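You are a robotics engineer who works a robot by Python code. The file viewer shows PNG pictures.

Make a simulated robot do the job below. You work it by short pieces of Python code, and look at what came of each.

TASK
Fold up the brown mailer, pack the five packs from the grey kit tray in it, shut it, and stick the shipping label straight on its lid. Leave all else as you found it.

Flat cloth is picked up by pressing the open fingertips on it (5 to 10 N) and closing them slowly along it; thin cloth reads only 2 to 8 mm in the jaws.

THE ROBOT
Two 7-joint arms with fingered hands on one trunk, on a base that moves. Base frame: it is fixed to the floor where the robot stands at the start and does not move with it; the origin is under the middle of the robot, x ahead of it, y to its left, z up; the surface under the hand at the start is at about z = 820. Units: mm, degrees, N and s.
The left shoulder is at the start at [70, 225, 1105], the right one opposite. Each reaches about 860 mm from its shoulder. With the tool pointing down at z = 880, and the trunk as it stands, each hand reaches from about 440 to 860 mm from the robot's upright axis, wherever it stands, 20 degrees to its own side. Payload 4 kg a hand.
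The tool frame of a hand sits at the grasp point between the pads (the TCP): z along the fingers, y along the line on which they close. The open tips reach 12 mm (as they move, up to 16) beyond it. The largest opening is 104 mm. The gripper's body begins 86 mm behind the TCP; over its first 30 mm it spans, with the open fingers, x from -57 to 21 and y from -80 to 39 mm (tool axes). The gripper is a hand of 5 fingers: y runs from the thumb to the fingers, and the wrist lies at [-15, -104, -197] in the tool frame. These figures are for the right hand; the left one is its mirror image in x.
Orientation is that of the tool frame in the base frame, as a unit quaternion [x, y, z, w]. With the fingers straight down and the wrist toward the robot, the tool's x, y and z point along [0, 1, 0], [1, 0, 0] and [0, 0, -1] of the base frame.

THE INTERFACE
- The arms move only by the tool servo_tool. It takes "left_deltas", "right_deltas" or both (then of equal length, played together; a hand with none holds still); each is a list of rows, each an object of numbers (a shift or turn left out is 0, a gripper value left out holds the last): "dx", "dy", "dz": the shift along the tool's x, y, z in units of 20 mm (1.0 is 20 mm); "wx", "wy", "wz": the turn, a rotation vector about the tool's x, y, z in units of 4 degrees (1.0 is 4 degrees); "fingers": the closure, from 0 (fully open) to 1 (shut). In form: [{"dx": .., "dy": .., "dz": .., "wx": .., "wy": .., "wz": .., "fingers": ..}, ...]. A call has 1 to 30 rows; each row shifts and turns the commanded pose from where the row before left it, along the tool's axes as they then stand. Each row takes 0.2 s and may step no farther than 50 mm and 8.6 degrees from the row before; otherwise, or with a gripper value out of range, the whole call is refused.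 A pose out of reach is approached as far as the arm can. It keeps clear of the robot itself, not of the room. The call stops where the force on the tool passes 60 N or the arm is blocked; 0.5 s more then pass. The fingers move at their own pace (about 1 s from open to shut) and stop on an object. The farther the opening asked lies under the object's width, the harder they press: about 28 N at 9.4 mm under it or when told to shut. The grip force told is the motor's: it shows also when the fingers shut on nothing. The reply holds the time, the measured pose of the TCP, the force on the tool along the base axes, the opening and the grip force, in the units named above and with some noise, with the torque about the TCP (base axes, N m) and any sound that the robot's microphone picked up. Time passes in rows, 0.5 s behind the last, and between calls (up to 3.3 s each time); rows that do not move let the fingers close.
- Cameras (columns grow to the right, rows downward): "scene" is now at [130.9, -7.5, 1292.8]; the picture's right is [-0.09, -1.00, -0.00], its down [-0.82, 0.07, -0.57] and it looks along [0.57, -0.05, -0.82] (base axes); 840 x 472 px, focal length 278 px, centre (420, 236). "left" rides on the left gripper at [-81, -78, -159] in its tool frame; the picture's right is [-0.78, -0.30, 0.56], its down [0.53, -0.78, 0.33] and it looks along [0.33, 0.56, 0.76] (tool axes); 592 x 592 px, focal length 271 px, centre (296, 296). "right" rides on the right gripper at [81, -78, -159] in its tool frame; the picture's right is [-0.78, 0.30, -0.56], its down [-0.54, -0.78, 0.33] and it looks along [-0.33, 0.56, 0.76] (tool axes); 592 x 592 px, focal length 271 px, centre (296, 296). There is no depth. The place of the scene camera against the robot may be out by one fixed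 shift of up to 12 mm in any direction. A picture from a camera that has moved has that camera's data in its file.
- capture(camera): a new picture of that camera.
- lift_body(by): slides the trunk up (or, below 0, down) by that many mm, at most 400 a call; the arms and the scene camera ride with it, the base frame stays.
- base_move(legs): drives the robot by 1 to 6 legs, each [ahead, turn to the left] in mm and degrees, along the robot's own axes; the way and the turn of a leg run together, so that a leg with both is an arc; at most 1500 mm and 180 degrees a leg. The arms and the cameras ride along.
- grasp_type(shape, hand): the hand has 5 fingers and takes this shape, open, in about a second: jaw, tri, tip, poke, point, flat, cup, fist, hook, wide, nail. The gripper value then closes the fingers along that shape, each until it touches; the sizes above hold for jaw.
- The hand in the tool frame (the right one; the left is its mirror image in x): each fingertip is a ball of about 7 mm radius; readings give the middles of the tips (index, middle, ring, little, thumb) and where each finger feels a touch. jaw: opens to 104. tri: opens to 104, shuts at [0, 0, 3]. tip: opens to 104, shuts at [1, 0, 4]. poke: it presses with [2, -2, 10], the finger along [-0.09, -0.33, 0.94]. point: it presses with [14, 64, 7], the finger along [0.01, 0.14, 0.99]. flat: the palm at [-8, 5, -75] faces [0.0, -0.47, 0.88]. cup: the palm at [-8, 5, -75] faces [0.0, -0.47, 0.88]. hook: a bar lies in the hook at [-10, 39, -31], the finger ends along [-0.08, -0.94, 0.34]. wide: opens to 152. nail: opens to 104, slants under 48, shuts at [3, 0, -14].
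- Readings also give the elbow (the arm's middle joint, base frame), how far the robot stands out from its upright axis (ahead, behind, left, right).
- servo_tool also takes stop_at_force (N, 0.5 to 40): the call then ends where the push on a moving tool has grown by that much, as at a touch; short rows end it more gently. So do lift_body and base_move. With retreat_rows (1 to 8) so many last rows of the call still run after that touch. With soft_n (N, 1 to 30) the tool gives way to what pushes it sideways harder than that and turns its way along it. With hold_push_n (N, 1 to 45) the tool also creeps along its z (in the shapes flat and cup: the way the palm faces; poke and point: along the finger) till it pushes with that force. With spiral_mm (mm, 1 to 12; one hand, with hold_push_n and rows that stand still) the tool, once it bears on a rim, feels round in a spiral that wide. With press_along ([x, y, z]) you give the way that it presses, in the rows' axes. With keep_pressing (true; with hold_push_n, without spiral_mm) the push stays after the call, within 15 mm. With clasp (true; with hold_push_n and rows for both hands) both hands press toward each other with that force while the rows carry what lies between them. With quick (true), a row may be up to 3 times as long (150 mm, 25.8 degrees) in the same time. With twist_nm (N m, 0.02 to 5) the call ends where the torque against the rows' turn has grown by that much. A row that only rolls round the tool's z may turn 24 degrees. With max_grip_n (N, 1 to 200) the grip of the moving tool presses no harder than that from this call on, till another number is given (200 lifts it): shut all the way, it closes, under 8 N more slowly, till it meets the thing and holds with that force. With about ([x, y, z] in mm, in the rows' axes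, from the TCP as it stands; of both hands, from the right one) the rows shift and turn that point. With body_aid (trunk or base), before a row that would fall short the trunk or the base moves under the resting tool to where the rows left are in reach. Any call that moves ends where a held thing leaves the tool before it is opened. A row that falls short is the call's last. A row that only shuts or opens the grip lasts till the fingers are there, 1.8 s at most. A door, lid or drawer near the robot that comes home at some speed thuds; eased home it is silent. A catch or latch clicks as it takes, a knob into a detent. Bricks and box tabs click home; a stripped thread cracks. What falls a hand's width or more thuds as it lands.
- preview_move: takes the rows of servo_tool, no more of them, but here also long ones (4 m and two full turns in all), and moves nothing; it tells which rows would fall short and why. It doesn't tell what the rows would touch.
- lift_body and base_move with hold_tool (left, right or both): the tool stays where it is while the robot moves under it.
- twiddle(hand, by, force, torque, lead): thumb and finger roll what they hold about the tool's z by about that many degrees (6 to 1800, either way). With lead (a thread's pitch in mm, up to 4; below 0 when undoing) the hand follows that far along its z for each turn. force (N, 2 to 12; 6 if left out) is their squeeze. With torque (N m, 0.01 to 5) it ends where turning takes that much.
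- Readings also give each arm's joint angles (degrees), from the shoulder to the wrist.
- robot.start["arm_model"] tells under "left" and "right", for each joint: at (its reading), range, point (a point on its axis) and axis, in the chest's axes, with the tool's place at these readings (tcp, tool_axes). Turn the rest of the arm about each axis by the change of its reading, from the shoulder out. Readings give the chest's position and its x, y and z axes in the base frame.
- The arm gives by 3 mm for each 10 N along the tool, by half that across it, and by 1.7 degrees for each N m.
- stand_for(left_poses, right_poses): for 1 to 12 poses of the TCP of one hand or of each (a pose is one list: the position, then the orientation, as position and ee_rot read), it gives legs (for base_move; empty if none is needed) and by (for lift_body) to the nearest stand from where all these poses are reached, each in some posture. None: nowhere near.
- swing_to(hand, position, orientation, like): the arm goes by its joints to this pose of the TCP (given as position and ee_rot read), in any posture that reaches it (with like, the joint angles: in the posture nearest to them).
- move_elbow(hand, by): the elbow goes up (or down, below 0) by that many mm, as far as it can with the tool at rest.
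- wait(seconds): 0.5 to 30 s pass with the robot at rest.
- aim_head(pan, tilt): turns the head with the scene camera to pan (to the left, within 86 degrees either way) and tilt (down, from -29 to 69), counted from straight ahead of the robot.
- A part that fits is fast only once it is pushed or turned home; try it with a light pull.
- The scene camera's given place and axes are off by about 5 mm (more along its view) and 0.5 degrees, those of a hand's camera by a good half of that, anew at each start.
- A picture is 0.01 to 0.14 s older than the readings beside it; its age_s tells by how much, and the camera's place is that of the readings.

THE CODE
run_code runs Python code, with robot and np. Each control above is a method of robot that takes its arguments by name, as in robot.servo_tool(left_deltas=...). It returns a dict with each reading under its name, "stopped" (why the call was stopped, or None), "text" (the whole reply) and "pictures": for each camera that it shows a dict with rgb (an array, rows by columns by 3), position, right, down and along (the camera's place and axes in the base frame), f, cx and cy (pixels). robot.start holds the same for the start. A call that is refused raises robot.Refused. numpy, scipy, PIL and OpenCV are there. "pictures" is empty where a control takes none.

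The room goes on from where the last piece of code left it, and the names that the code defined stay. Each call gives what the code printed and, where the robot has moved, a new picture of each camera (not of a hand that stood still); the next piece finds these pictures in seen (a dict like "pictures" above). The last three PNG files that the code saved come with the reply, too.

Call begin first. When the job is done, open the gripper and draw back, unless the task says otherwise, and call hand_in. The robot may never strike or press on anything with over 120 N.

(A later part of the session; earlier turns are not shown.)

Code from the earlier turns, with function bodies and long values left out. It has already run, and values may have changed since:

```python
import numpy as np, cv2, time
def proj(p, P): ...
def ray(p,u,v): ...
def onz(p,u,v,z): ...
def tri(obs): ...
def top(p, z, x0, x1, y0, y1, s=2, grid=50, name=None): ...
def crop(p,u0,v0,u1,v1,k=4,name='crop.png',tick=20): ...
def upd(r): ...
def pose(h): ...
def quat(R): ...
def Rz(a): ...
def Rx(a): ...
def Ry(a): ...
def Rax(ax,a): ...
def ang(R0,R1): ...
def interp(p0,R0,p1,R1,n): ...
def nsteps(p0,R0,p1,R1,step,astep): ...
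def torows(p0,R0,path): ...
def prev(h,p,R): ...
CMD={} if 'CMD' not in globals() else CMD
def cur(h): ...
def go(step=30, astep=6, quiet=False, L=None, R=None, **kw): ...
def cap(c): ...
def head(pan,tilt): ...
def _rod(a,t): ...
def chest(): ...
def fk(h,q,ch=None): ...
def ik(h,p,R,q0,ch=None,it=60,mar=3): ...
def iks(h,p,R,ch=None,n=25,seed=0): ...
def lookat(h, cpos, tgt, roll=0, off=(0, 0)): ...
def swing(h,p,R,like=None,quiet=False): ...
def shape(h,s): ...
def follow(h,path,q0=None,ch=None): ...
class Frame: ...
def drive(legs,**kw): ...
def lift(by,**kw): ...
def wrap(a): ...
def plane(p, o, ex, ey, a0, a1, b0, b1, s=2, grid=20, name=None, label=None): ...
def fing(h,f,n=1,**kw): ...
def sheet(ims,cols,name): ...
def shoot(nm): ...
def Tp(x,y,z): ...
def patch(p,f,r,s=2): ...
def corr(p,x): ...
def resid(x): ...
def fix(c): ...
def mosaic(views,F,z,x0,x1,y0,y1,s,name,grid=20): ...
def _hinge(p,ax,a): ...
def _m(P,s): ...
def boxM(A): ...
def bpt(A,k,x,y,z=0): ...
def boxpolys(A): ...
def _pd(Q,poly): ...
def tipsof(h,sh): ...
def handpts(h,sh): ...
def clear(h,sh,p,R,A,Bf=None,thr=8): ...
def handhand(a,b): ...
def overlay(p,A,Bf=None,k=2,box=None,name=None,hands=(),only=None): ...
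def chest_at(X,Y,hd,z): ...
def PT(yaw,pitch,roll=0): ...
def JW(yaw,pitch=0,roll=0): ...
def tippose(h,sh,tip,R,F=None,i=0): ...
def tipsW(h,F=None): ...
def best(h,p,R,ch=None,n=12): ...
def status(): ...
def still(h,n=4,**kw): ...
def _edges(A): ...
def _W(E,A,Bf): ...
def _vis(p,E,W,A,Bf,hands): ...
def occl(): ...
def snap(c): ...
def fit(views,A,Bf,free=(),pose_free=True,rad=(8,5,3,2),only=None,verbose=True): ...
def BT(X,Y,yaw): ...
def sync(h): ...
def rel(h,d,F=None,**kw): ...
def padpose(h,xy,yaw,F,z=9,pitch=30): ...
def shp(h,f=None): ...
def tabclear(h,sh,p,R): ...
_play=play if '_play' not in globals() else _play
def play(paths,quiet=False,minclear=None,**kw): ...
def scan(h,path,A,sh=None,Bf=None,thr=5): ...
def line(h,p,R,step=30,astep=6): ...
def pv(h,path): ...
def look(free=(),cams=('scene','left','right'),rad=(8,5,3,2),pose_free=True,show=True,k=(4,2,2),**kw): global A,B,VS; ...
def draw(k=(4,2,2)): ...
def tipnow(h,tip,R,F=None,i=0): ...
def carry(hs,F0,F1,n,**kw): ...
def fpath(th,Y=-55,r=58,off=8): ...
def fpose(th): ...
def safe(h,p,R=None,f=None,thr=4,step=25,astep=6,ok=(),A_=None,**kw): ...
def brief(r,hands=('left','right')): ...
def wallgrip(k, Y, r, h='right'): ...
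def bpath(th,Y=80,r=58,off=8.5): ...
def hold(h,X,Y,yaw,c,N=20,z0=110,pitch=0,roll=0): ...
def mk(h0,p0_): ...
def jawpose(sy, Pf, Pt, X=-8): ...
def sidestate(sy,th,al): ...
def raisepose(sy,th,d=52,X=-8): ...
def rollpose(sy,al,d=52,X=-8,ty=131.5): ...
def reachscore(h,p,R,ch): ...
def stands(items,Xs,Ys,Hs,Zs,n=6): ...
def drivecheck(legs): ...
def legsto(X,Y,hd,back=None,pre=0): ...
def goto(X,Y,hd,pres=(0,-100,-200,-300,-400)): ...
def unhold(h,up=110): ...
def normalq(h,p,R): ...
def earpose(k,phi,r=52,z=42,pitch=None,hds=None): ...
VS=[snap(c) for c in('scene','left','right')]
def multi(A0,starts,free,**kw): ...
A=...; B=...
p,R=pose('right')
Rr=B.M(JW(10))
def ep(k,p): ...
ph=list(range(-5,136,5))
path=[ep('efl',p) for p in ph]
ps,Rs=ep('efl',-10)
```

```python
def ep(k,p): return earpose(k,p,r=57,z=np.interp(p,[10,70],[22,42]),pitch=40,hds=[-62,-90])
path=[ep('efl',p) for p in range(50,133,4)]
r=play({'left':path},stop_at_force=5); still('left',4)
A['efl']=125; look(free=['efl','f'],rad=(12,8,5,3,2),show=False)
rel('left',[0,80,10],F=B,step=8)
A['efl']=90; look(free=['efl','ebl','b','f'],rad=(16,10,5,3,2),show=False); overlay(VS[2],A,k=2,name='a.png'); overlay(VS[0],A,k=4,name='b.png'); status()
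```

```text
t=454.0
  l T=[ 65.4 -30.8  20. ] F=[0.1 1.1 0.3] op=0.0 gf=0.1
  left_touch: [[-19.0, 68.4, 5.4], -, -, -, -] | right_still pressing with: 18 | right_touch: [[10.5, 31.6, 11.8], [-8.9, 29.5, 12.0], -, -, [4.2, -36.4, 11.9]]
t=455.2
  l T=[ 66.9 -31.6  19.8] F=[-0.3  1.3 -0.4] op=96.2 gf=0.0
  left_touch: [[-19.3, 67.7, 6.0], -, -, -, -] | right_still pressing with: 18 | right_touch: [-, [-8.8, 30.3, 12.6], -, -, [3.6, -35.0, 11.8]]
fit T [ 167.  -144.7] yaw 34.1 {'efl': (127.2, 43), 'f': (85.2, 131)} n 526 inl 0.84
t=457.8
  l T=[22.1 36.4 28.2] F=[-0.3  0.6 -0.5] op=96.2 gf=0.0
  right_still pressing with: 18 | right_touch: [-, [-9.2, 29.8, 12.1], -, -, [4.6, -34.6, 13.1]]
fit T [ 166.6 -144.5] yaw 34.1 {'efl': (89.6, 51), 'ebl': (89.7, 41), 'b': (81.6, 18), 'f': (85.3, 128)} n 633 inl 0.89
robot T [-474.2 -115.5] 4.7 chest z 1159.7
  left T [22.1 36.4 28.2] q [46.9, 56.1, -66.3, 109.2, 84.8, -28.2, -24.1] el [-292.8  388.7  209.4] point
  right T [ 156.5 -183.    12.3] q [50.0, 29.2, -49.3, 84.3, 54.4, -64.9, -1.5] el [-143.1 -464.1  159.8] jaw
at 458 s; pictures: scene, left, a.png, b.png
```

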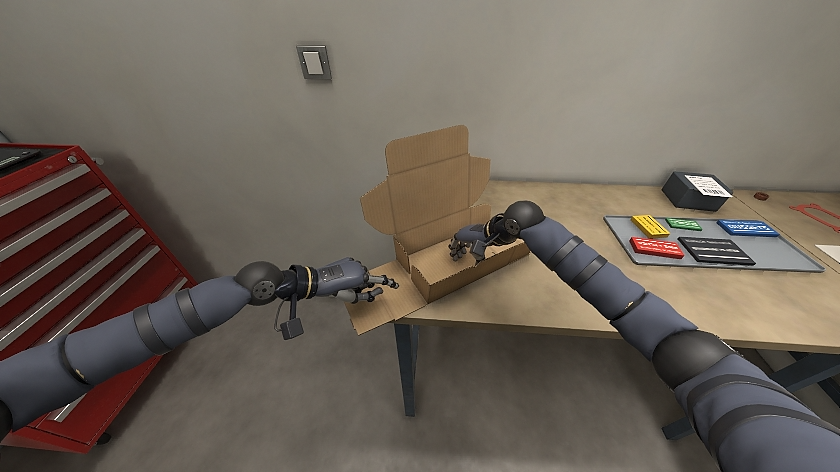

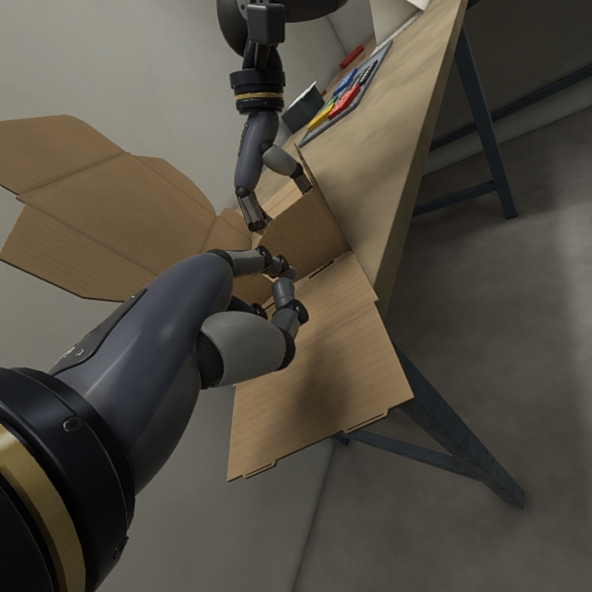

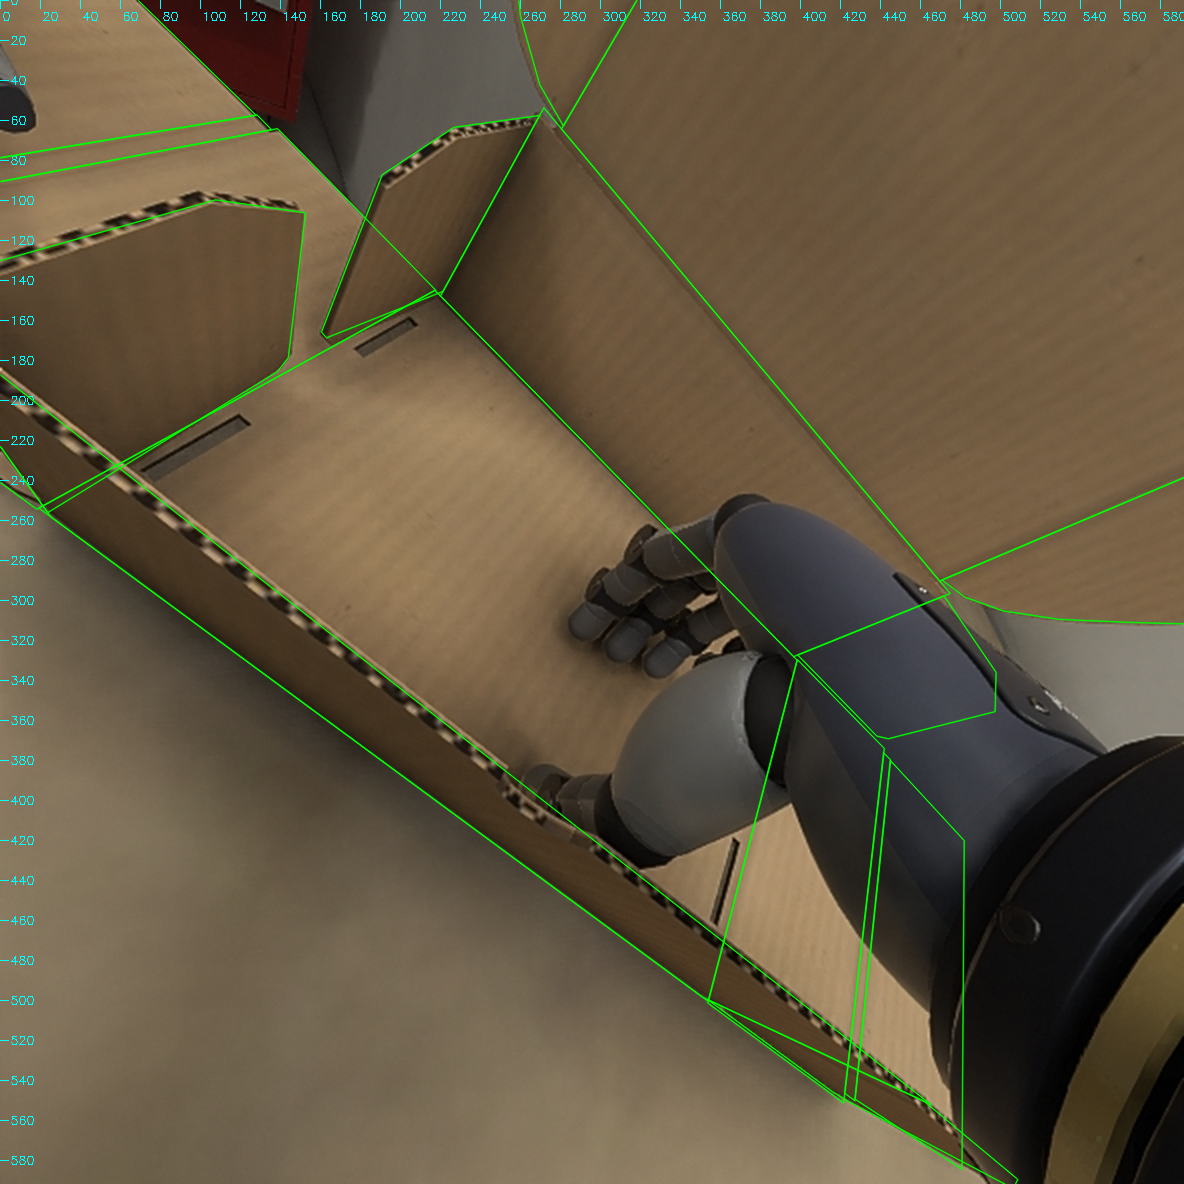

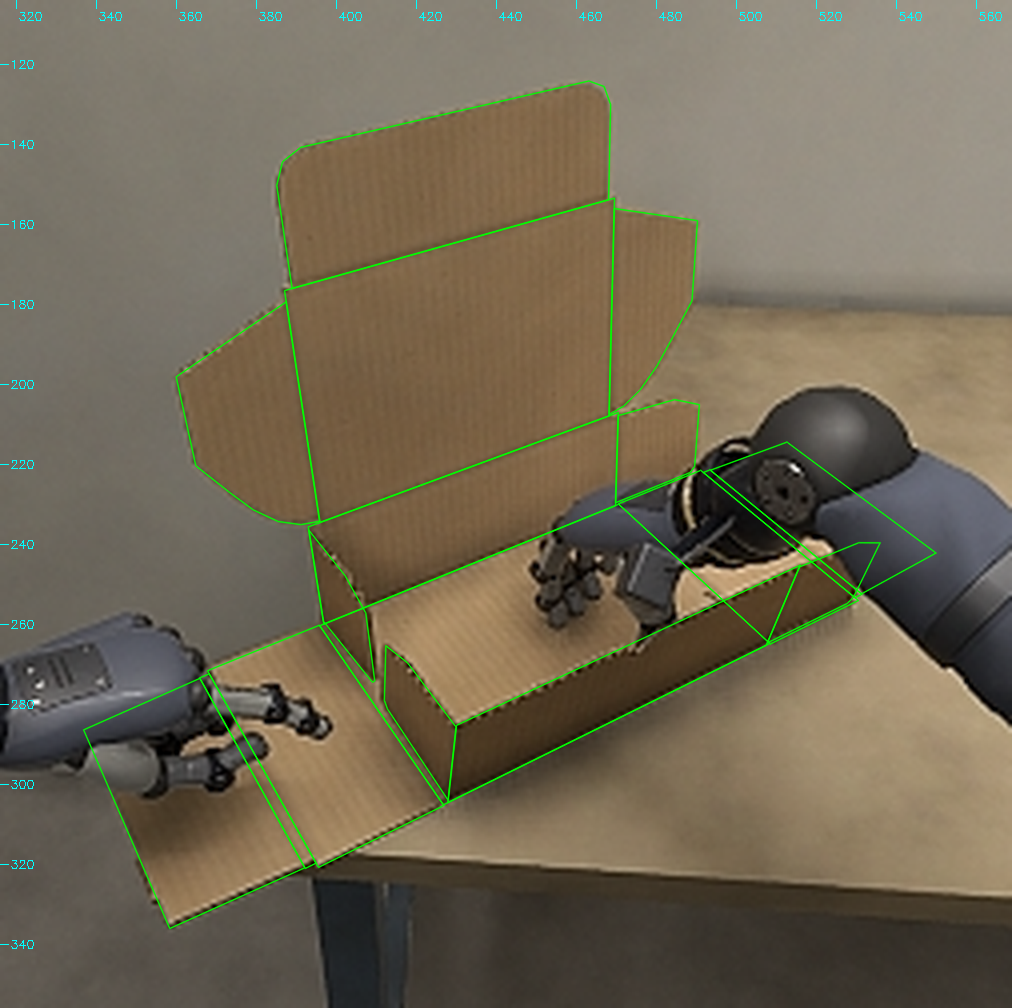

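```python
ths=list(range(-15,91,5)); als=list(range(5,181,5))
p1=[raisepose(1,t) for t in ths]; p2=[rollpose(1,a) for a in als]
def scanj(h,path,As,thr=6):
    w={}
    for i,((p,R,c),Ai) in enumerate(zip(path,As)):
        for k,n,d in clear(h,c,p,R,Ai,thr=thr):
            if k not in w or d<w[k][1]: w[k]=(n,d,i)
    o='left' if h=='right' else 'right'
    return w,min(handhand((h,c,p,R),(o,shp(o),*pose(o))) for p,R,c in path)
print(scanj('left',p1,[dict(A,**sidestate(1,max(t,0),0)) for t in ths])); print(scanj('left',p2,[dict(A,**sidestate(1,90,a)) for a in als]))
print(p1[-1][0]-rollpose(1,0)[0],ang(p1[-1][1],rollpose(1,0)[1]))
ps,Rs,c=p1[0]
safe('left',B.P([-8,380,90]),B.M(JW(-90,50))); shape('left','jaw')
pre=ps+B.R@[0,90,0]
pv('left',line('left',pre,Rs)+[(ps,Rs)]+p1+p2); status()
```

```text
({'il': ('middle2', -8, 4)}, (121, 'indexT', 'cam'))
({'il': ('middleT', -3, 10), 'sl': ('thumbT', 1, 11), 'efl': ('thumbT', 3, 27), 'rl': ('thumb2', 3, 26), 'ebl': ('middleT', 5, 35)}, (46, 'middle1', 'palm'))
[-0.1  0.5 -0.4] 0.37772636948106203
preview left OK
t=459.7
  l T=[-53.8 166.3  91.4] F=[ 0.  -0.9  0. ] op=96.2 gf=0.1
  right_still pressing with: 18 | right_touch: [[9.1, 31.6, 12.1], [-8.8, 29.3, 12.0], -, -, [3.5, -35.0, 12.2]]
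left jaw None [[-6.3, 58.3, 2.6], [11.5, 49.9, 5.5], [27.2, 51.2, 2.1], [43.2, 46.6, -13.6], [-2.3, -55.0, 2.9]]
preview left left hand would fall short: row 4 (row 4: the arm is stretched; short by 25.0 mm and 1.0 degrees; another posture of the arm reaches the last pose; with body_aid the robot looks for a place from which the rows are in reach)
robot T [-474.3 -115.5] 4.7 chest z 1157.4
  left T [-53.5 166.4  90.9] q [-15.1, 62.2, -0.5, 108.5, 151.1, -43.9, -96.2] el [-466.   401.7  182.2] jaw
  right T [ 156.7 -181.9   14.4] q [49.8, 29.4, -49.1, 84.6, 54.5, -64.7, -1.5] el [-138.9 -462.7  158. ] jaw
at 461 s; pictures: scene, left
```

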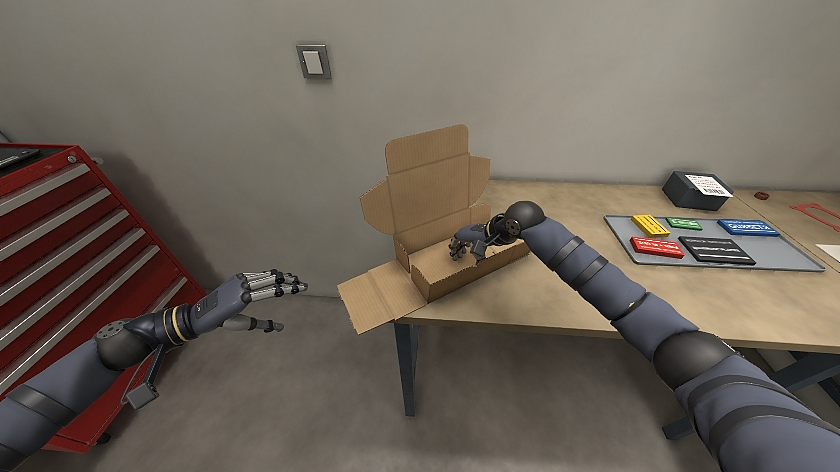

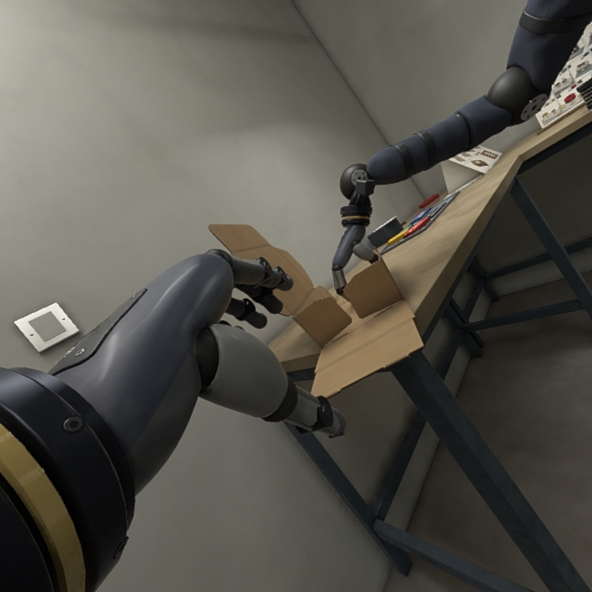

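```python
def raisepose(sy,th,d=52,X=-8):
    t=np.radians(th); r=79+d+np.interp(th,[0,45],[10,0]); off=9
    Pf=np.array([122.5+r*np.cos(t)+off*np.sin(t),r*np.sin(t)-off*np.cos(t)]); pit=np.radians(80)
    return jawpose(sy,Pf,Pf+85*np.array([np.cos(pit),-np.sin(pit)]),X)
ths=list(range(-10,91,5)); p1=[raisepose(1,t) for t in ths]
print(scanj('left',p1,[dict(A,**sidestate(1,max(t,0),0)) for t in ths]))
ps,Rs,c=p1[0]; pre=ps+B.R@[0,50,0]; print(clear('left',c,ps,Rs,A,thr=30))
w1=line('left',pre+[0,0,100],Rs)
print(scan('left',w1+interp(pre+[0,0,100],Rs,pre,Rs,5),A,c))
pv('left',w1+[(pre,Rs),(ps,Rs)]+p1[::3]+p2[::3])
```

```text
({'il': ('index2', -8, 3)}, (122, 'indexT', 'cam'))
[('il', 'middle2', 6)]
{}
preview left OK
at 461 s; pictures: scene, left
```

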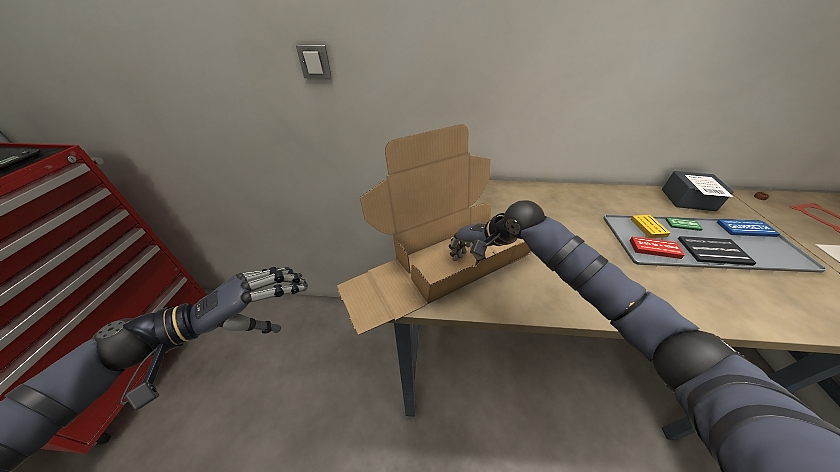

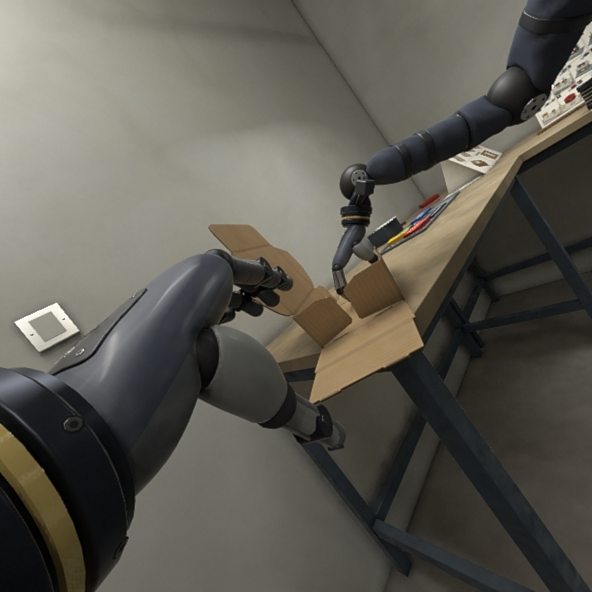

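```python
safe('left',pre+[0,0,100],Rs,f=c,quiet=True); safe('left',pre,Rs,quiet=True); sync('left'); safe('left',ps,Rs,thr=2); print(tipsW('left',B))
r=play({'left':p1[1:12]},stop_at_force=6); still('left',3)
A.update(sidestate(1,45,5)); look(free=['sl','il'],rad=(16,10,5,3,2),pose_free=False,show=False)
if not r['stopped']:
    r=play({'left':p1[12:]},stop_at_force=6); still('left',3)
    A.update(sidestate(1,85,10)); look(free=['sl','il','b'],rad=(16,10,5,3,2),show=False)
draw()
```

```text
preview left OK
preview left OK
preview left OK
t=466.0
  l T=[  8.   73.5 -72.1] F=[ 0.9  0.7 -0.1] op=70.5 gf=0.0
  right_still pressing with: 18 | right_touch: [[10.1, 31.5, 12.2], [-8.0, 29.7, 11.9], -, -, [4.8, -34.4, 12.3]]
[[ -15.3  258.   -31.2]
 [   2.4  257.3  -30.6]
 [  18.1  261.5  -29.1]
 [  34.1  274.4  -26.6]
 [  -8.6  274.9 -115.7]]
t=471.8
  l T=[27.8 39.4 49.1] F=[ 0.1  2.4 -1.4] op=69.9 gf=0.1
  left_touch: [[-10.2, 44.7, 11.5], -, -, -, -] | right_still pressing with: 18 | right_touch: [[10.5, 32.0, 11.8], [-8.2, 28.7, 12.2], -, -, [4.1, -34.7, 12.1]]
t=472.9
  l T=[27.8 39.5 48.7] F=[-0.2  0.8 -0.6] op=70.3 gf=0.1
  left_touch: [[-9.4, 44.9, 12.3], -, -, -, -] | right_still pressing with: 18 | right_touch: [-, [-9.1, 29.6, 12.5], -, -, [3.7, -35.1, 12.3]]
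fit T [ 166.6 -144.5] yaw 34.1 {'sl': (40.9, 30), 'il': (10.6, 33)} n 565 inl 0.79
t=477.5
  l T=[ 80.9 -32.1  92.8] F=[-0.2  1.2 -0.2] op=69.5 gf=0.1
  left_touch: [-, [8.9, 42.1, 12.3], -, -, -] | right_still pressing with: 18 | right_touch: [[9.0, 31.4, 12.5], [-8.7, 28.9, 11.8], -, -, [3.9, -35.0, 12.3]]
t=478.3
  l T=[ 80.5 -31.9  92.6] F=[-0.6  0.8 -0. ] op=69.7 gf=0.0
  left_touch: [-, [6.0, 43.4, 12.0], -, -, -] | right_still pressing with: 18 | right_touch: [[10.3, 33.4, 12.2], [-10.1, 28.8, 11.1], -, -, [4.2, -33.4, 12.5]]
fit T [ 166.9 -145.8] yaw 34.3 {'sl': (85.0, 52), 'il': (6.6, 35), 'b': (81.5, 9)} n 480 inl 0.78
at 478 s; pictures: scene, left, a.png, b.png, c.png
```

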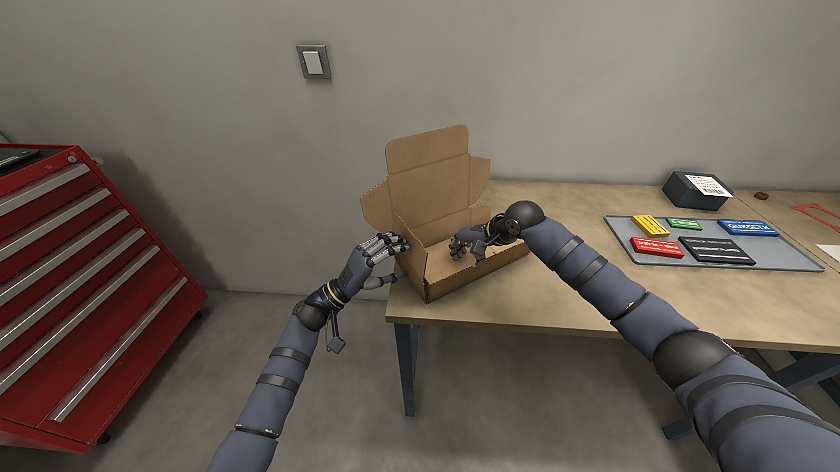

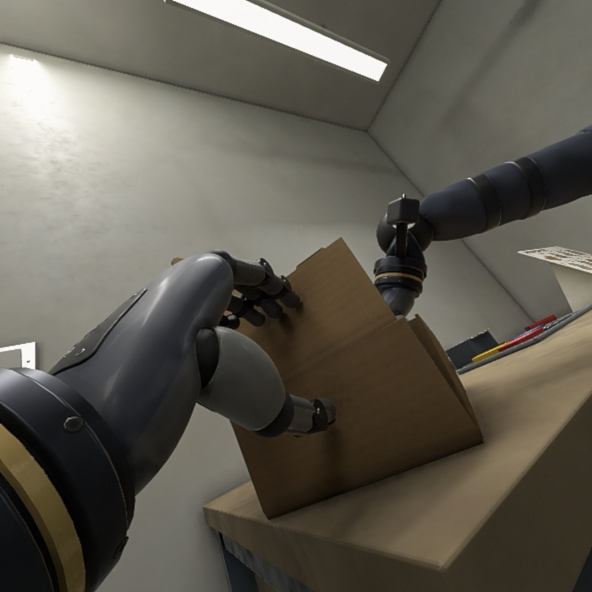

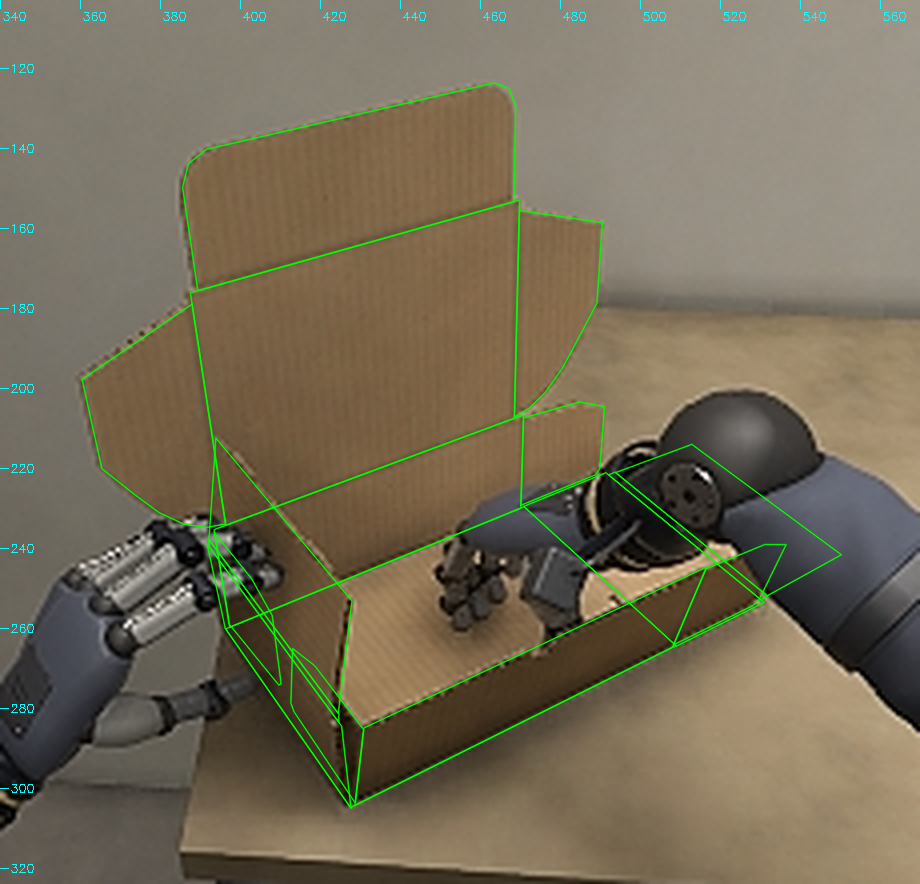

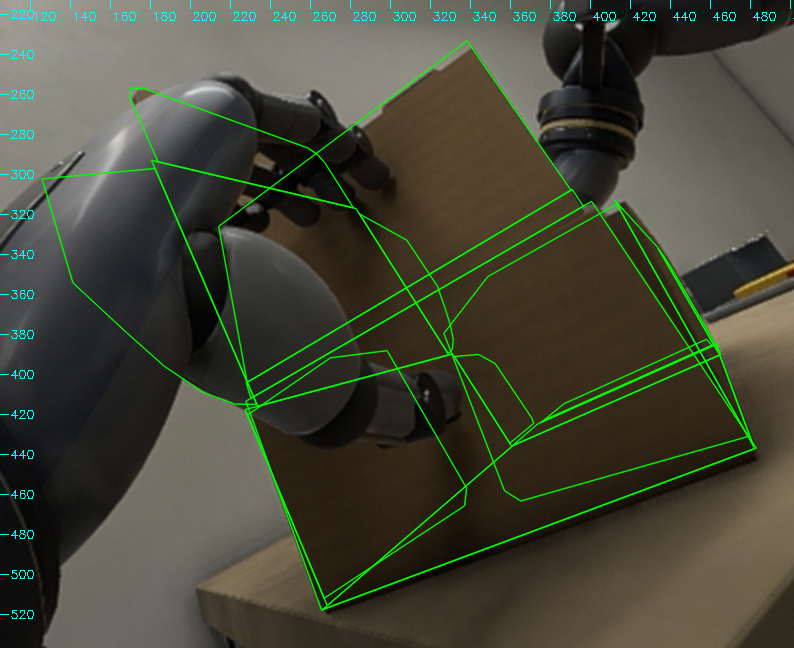

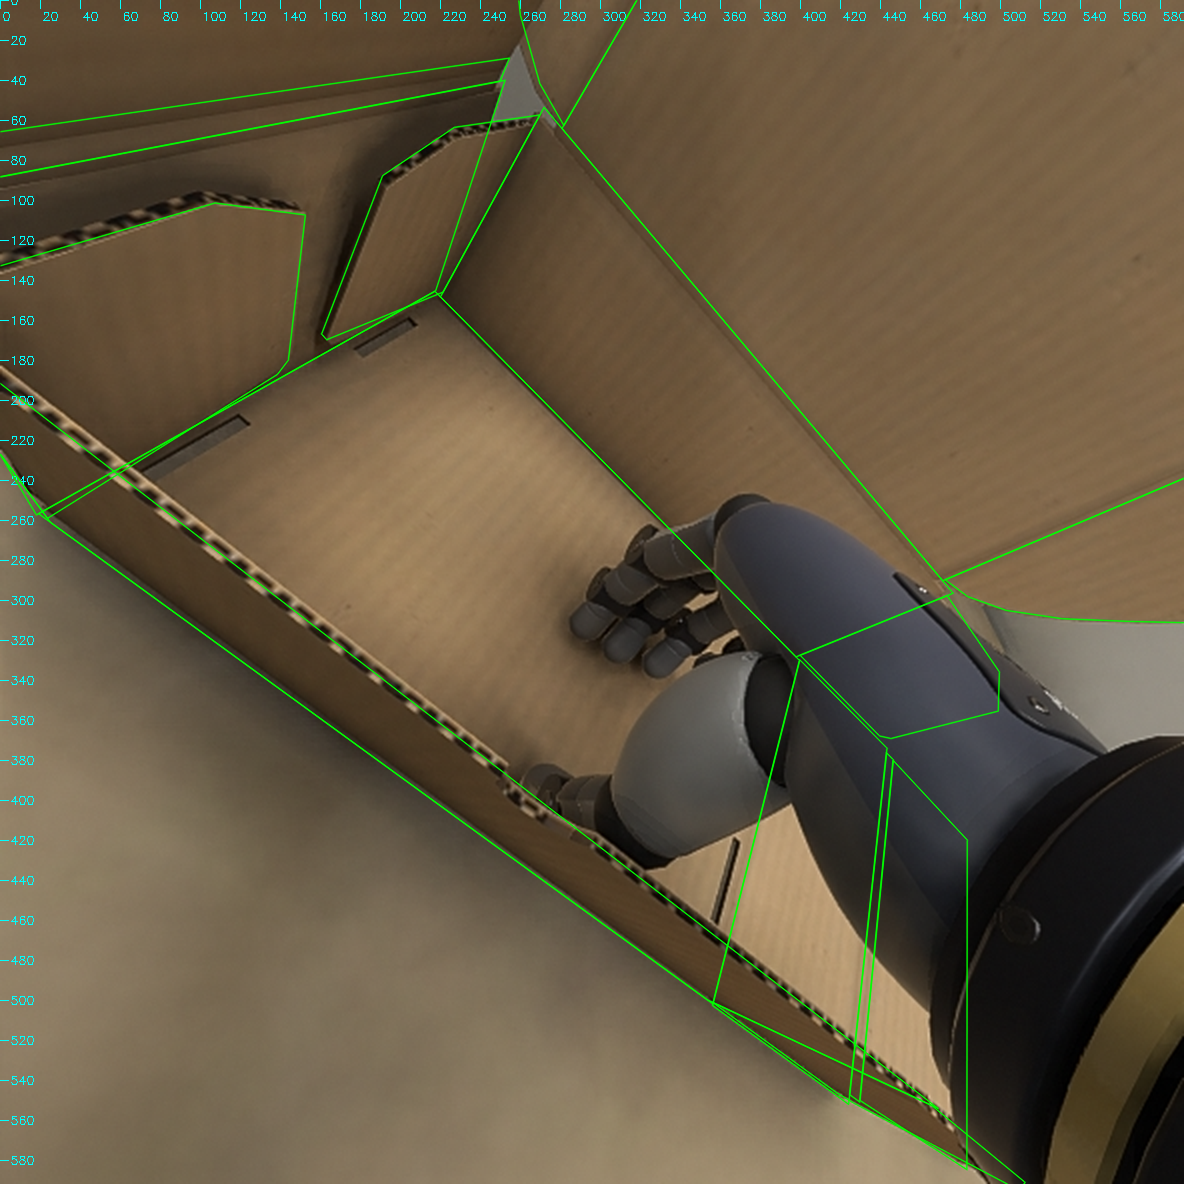

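```python
def q4(pa): return [(p,R,round(c/0.04)*0.04) for p,R,c in pa]
r=play({'left':q4([rollpose(1,a) for a in range(5,91,5)])},stop_at_force=7); still('left',3); print(tipsW('left',B))
A.update(sidestate(1,90,90)); look(free=['sl','il','b'],rad=(16,10,5,3,2),show=False,pose_free=False); overlay(VS[2],A,k=2,name='a.png')
if not r['stopped']:
    r=play({'left':q4([rollpose(1,a) for a in range(95,141,5)])},stop_at_force=7); still('left',3); print(tipsW('left',B))
    A.update(sidestate(1,90,138)); look(free=['sl','il','b'],rad=(16,10,5,3,2),show=False,pose_free=False); overlay(VS[2],A,k=2,name='b.png'); overlay(VS[1],A,k=2,name='c.png')
```

```text
t=482.4
  l T=[102.6 -67.8  79.5] F=[-0.9 -0.   2.8] op=58.1 gf=0.1
  left_touch: [-, [10.4, 35.3, 11.3], -, -, -] | right_still pressing with: 18 | right_touch: [[10.1, 33.2, 12.0], [-8.0, 29.2, 11.8], -, -, [3.5, -34.4, 12.2]]
t=483.3
  l T=[101.9 -67.5  79.1] F=[-0.4  0.5  1.9] op=58.2 gf=0.0
  left_touch: [-, [10.3, 34.8, 11.7], -, -, -] | right_still pressing with: 18 | right_touch: [[10.2, 31.8, 12.1], [-9.3, 29.3, 11.9], -, -, [4.4, -35.2, 11.9]]
[[-16.   68.8  93. ]
 [  1.5  68.1  93.1]
 [ 17.4  68.9  96.8]
 [ 33.5  73.  108.7]
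 [ -9.4 132.9  58.2]]
fit T [ 166.9 -145.8] yaw 34.3 {'sl': (90.5, 30), 'il': (41.3, 46), 'b': (81.7, 3)} n 477 inl 0.78
t=485.8
  l T=[100.5 -64.9  54.7] F=[-0.5  1.8  3.7] op=38.5 gf=2.4
  left_touch: [[-5.7, 20.6, 7.3], [10.9, 21.6, 7.0], [26.5, 18.9, 3.4], -, [0.9, -19.3, 3.1]] | right_still pressing with: 18 | right_touch: [[10.1, 32.7, 12.0], [-9.4, 29.3, 12.8], -, -, [4.4, -35.3, 12.1]]
t=486.9
  l T=[101.1 -66.8  52.8] F=[ 0.1 -0.   3. ] op=38.5 gf=0.7
  left_touch: [[-6.5, 22.7, 7.7], [11.7, 22.9, 9.3], [27.0, 19.5, 3.0], -, -] | right_still pressing with: 18 | right_touch: [[10.1, 31.8, 12.3], [-9.1, 28.5, 11.3], -, -, [3.5, -34.9, 10.4]]
[[-15.8  75.1  50.1]
 [  1.1  75.5  51.4]
 [ 17.2  79.9  55.1]
 [ 33.4  79.6  66.4]
 [-10.1 128.7  47.7]]
fit T [ 166.9 -145.8] yaw 34.3 {'sl': (88.8, 21), 'il': (65.4, 27), 'b': (83.8, 3)} n 390 inl 0.76
at 487 s; pictures: scene, left, a.png, b.png, c.png
```

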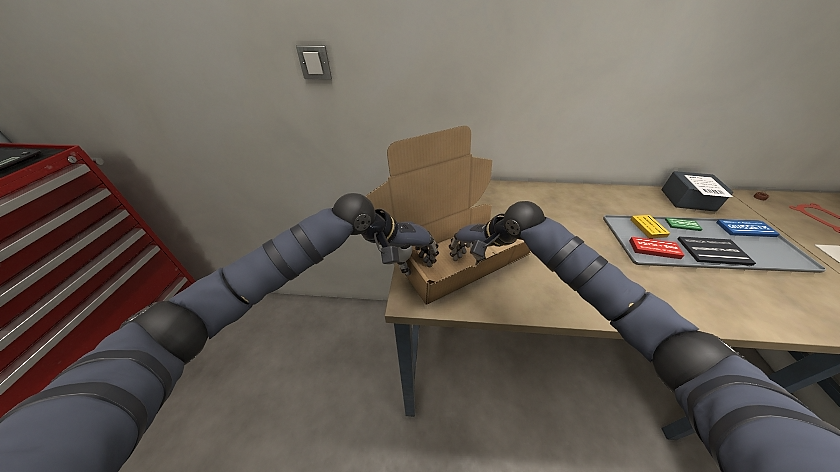

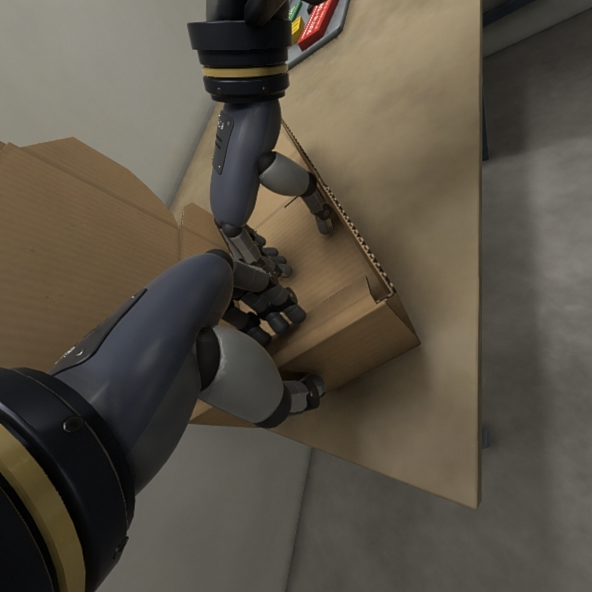

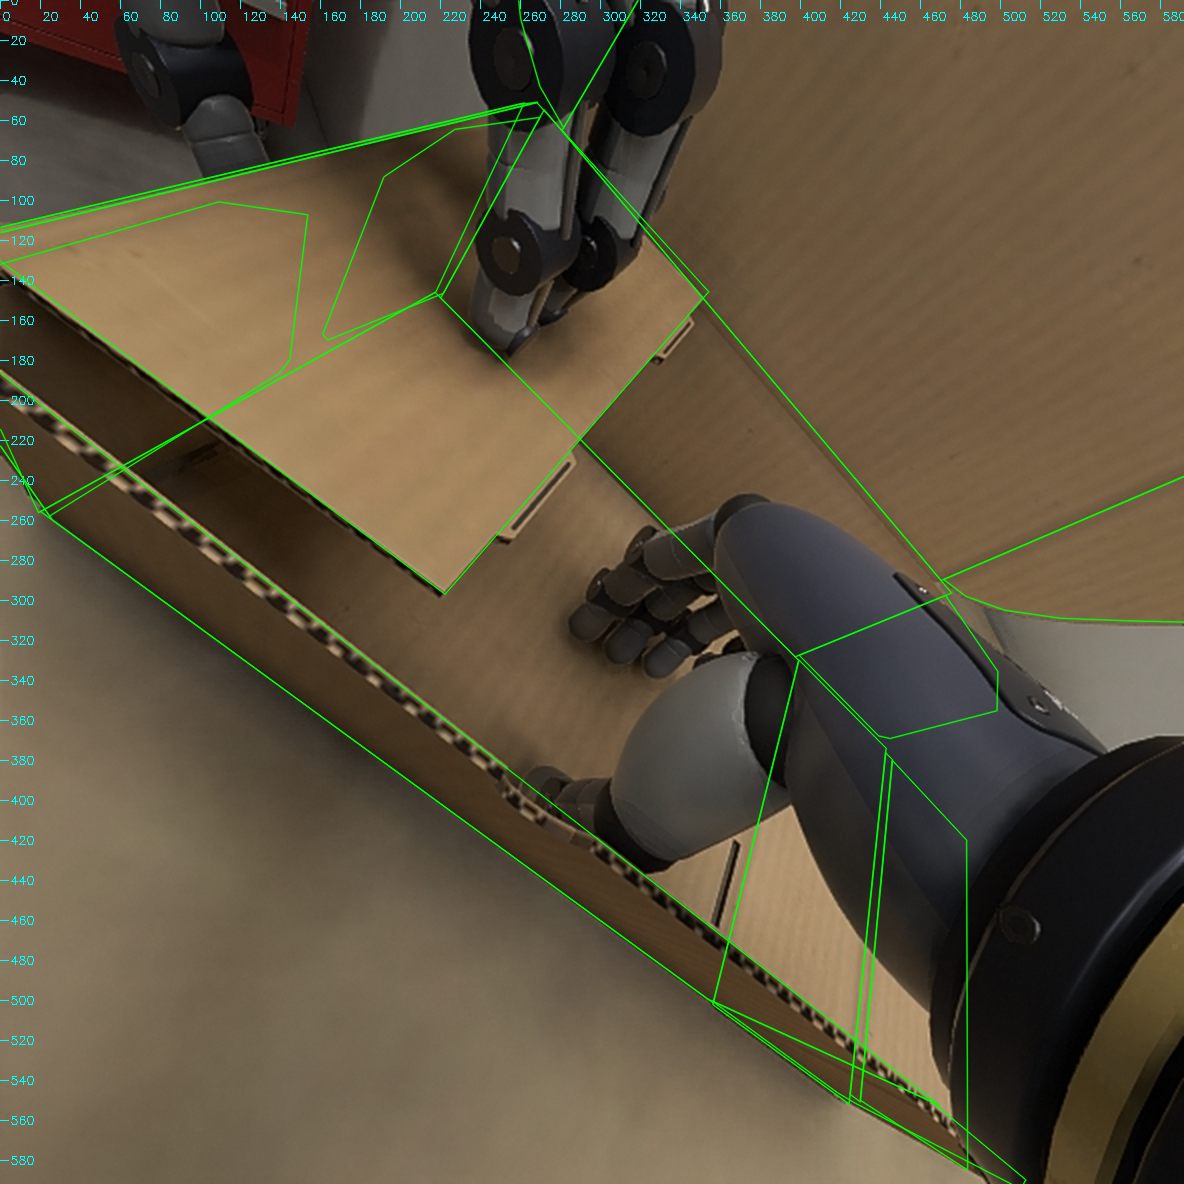

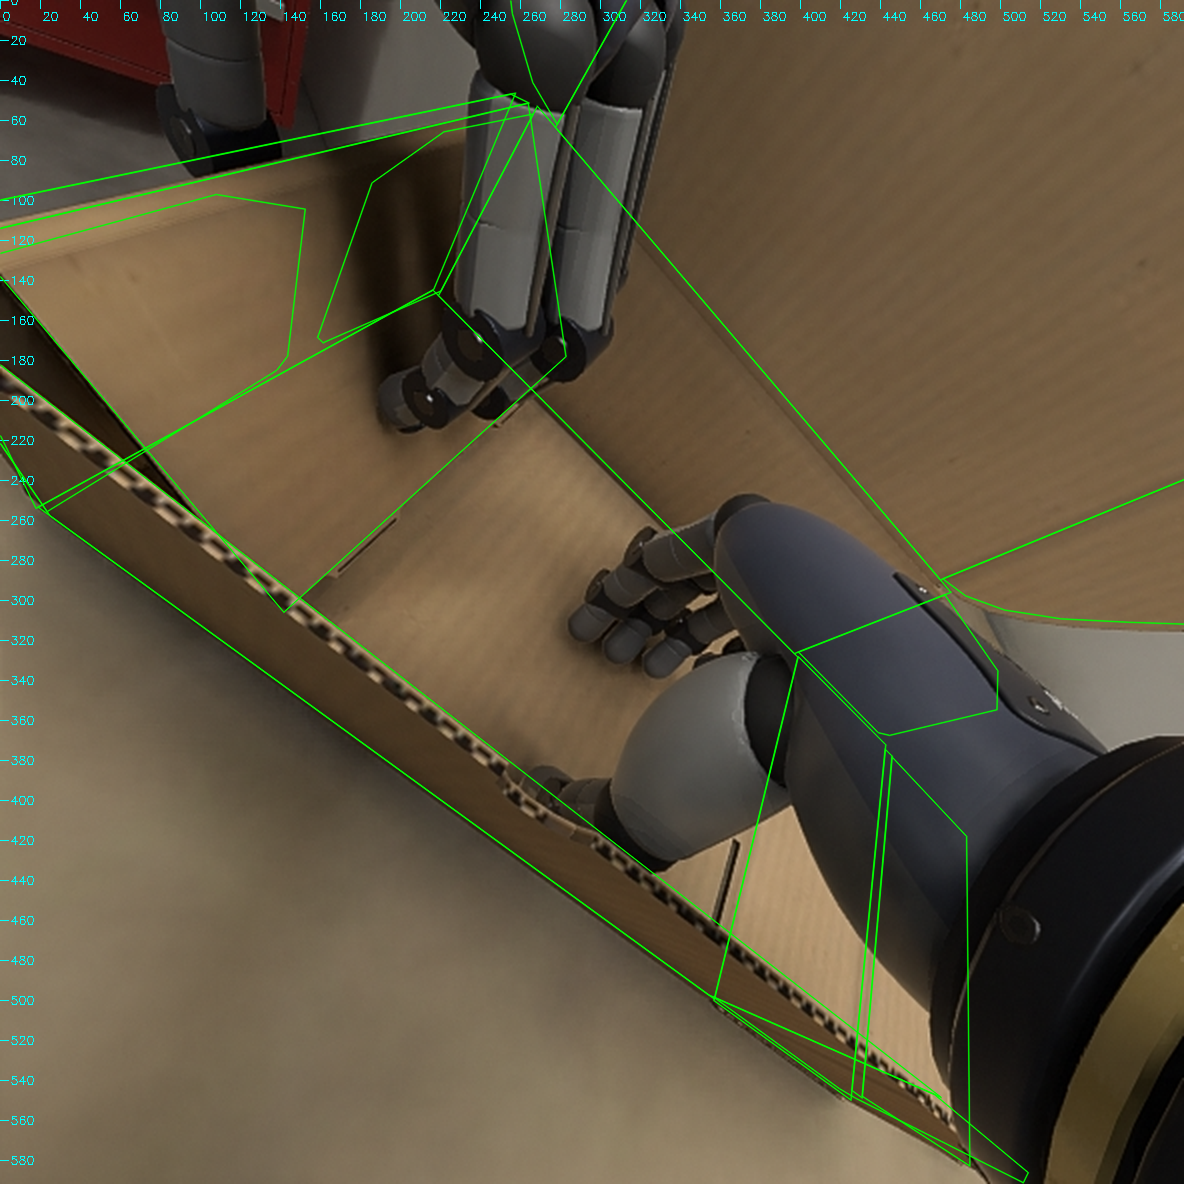

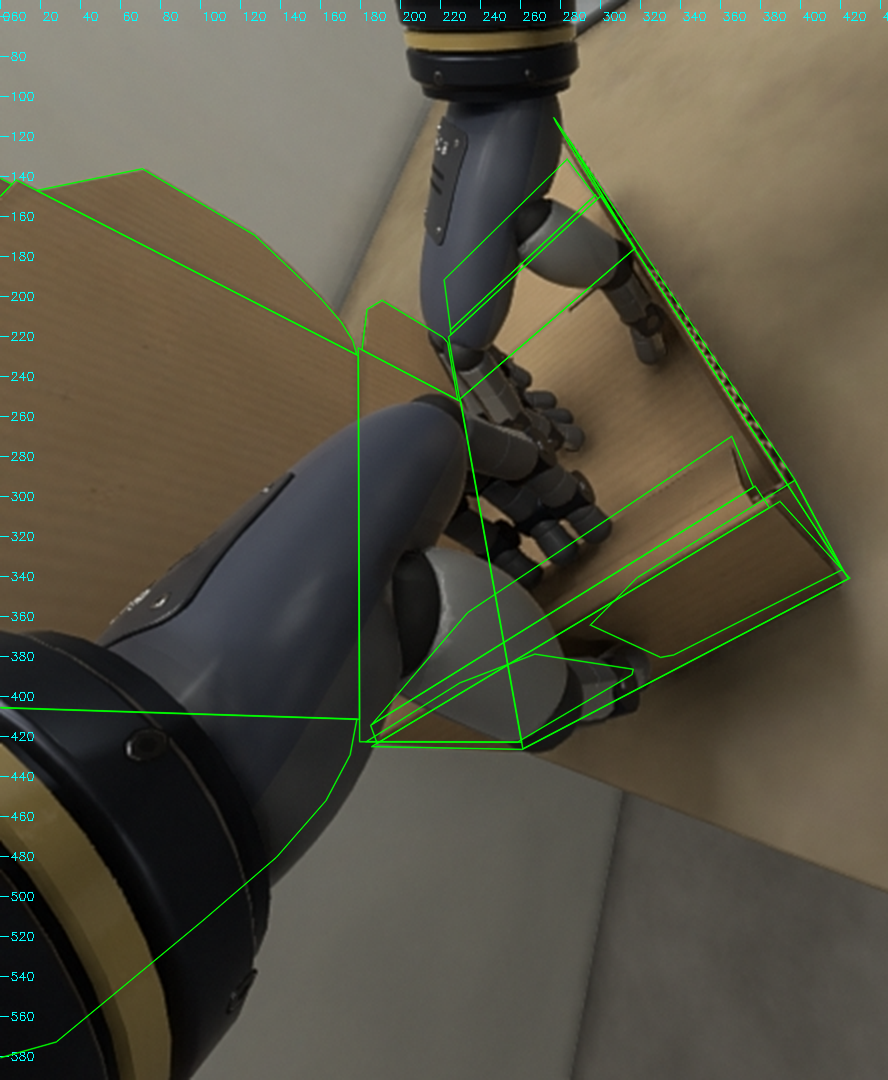

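```python
r=play({'left':q4([rollpose(1,a) for a in range(145,181,5)])},stop_at_force=12); still('left',3); print(tipsW('left',B))
A.update(sidestate(1,90,176)); VS=[snap(c) for c in('scene','left','right')]; crop(VS[2],0,30,330,330,3.5,'a.png');
```

```text
t=489.0
  l T=[ 93.4 -54.1  37. ] F=[ 0.4 -2.   6.2] op=22.7 gf=17.2
  left_touch: [[-5.6, 12.6, 4.4], [11.1, 12.8, 4.2], -, -, [0.3, -6.4, 1.2]] | right_still pressing with: 18 | right_touch: [[9.7, 32.0, 11.9], [-8.2, 28.3, 11.5], -, -, [4.2, -35.0, 12.2]]
t=490.1
  l T=[ 92.7 -51.9  36.8] F=[-2.1  0.3  6.8] op=15.3 gf=25.9
  left_touch: [[-5.6, 6.7, 1.3], [11.1, 6.7, 2.4], -, -, [0.1, -2.9, -0.2]] | right_still pressing with: 18 | right_touch: [[9.7, 31.8, 11.8], [-9.2, 29.2, 11.9], -, -, [4.1, -35.1, 11.6]]
[[-14.7 108.1  34.2]
 [  2.9 107.5  34.3]
 [ 18.5 106.9  37.2]
 [ 34.8 105.7  48.2]
 [ -8.3 127.7  37.1]]
at 490 s; pictures: scene, left, a.png
```

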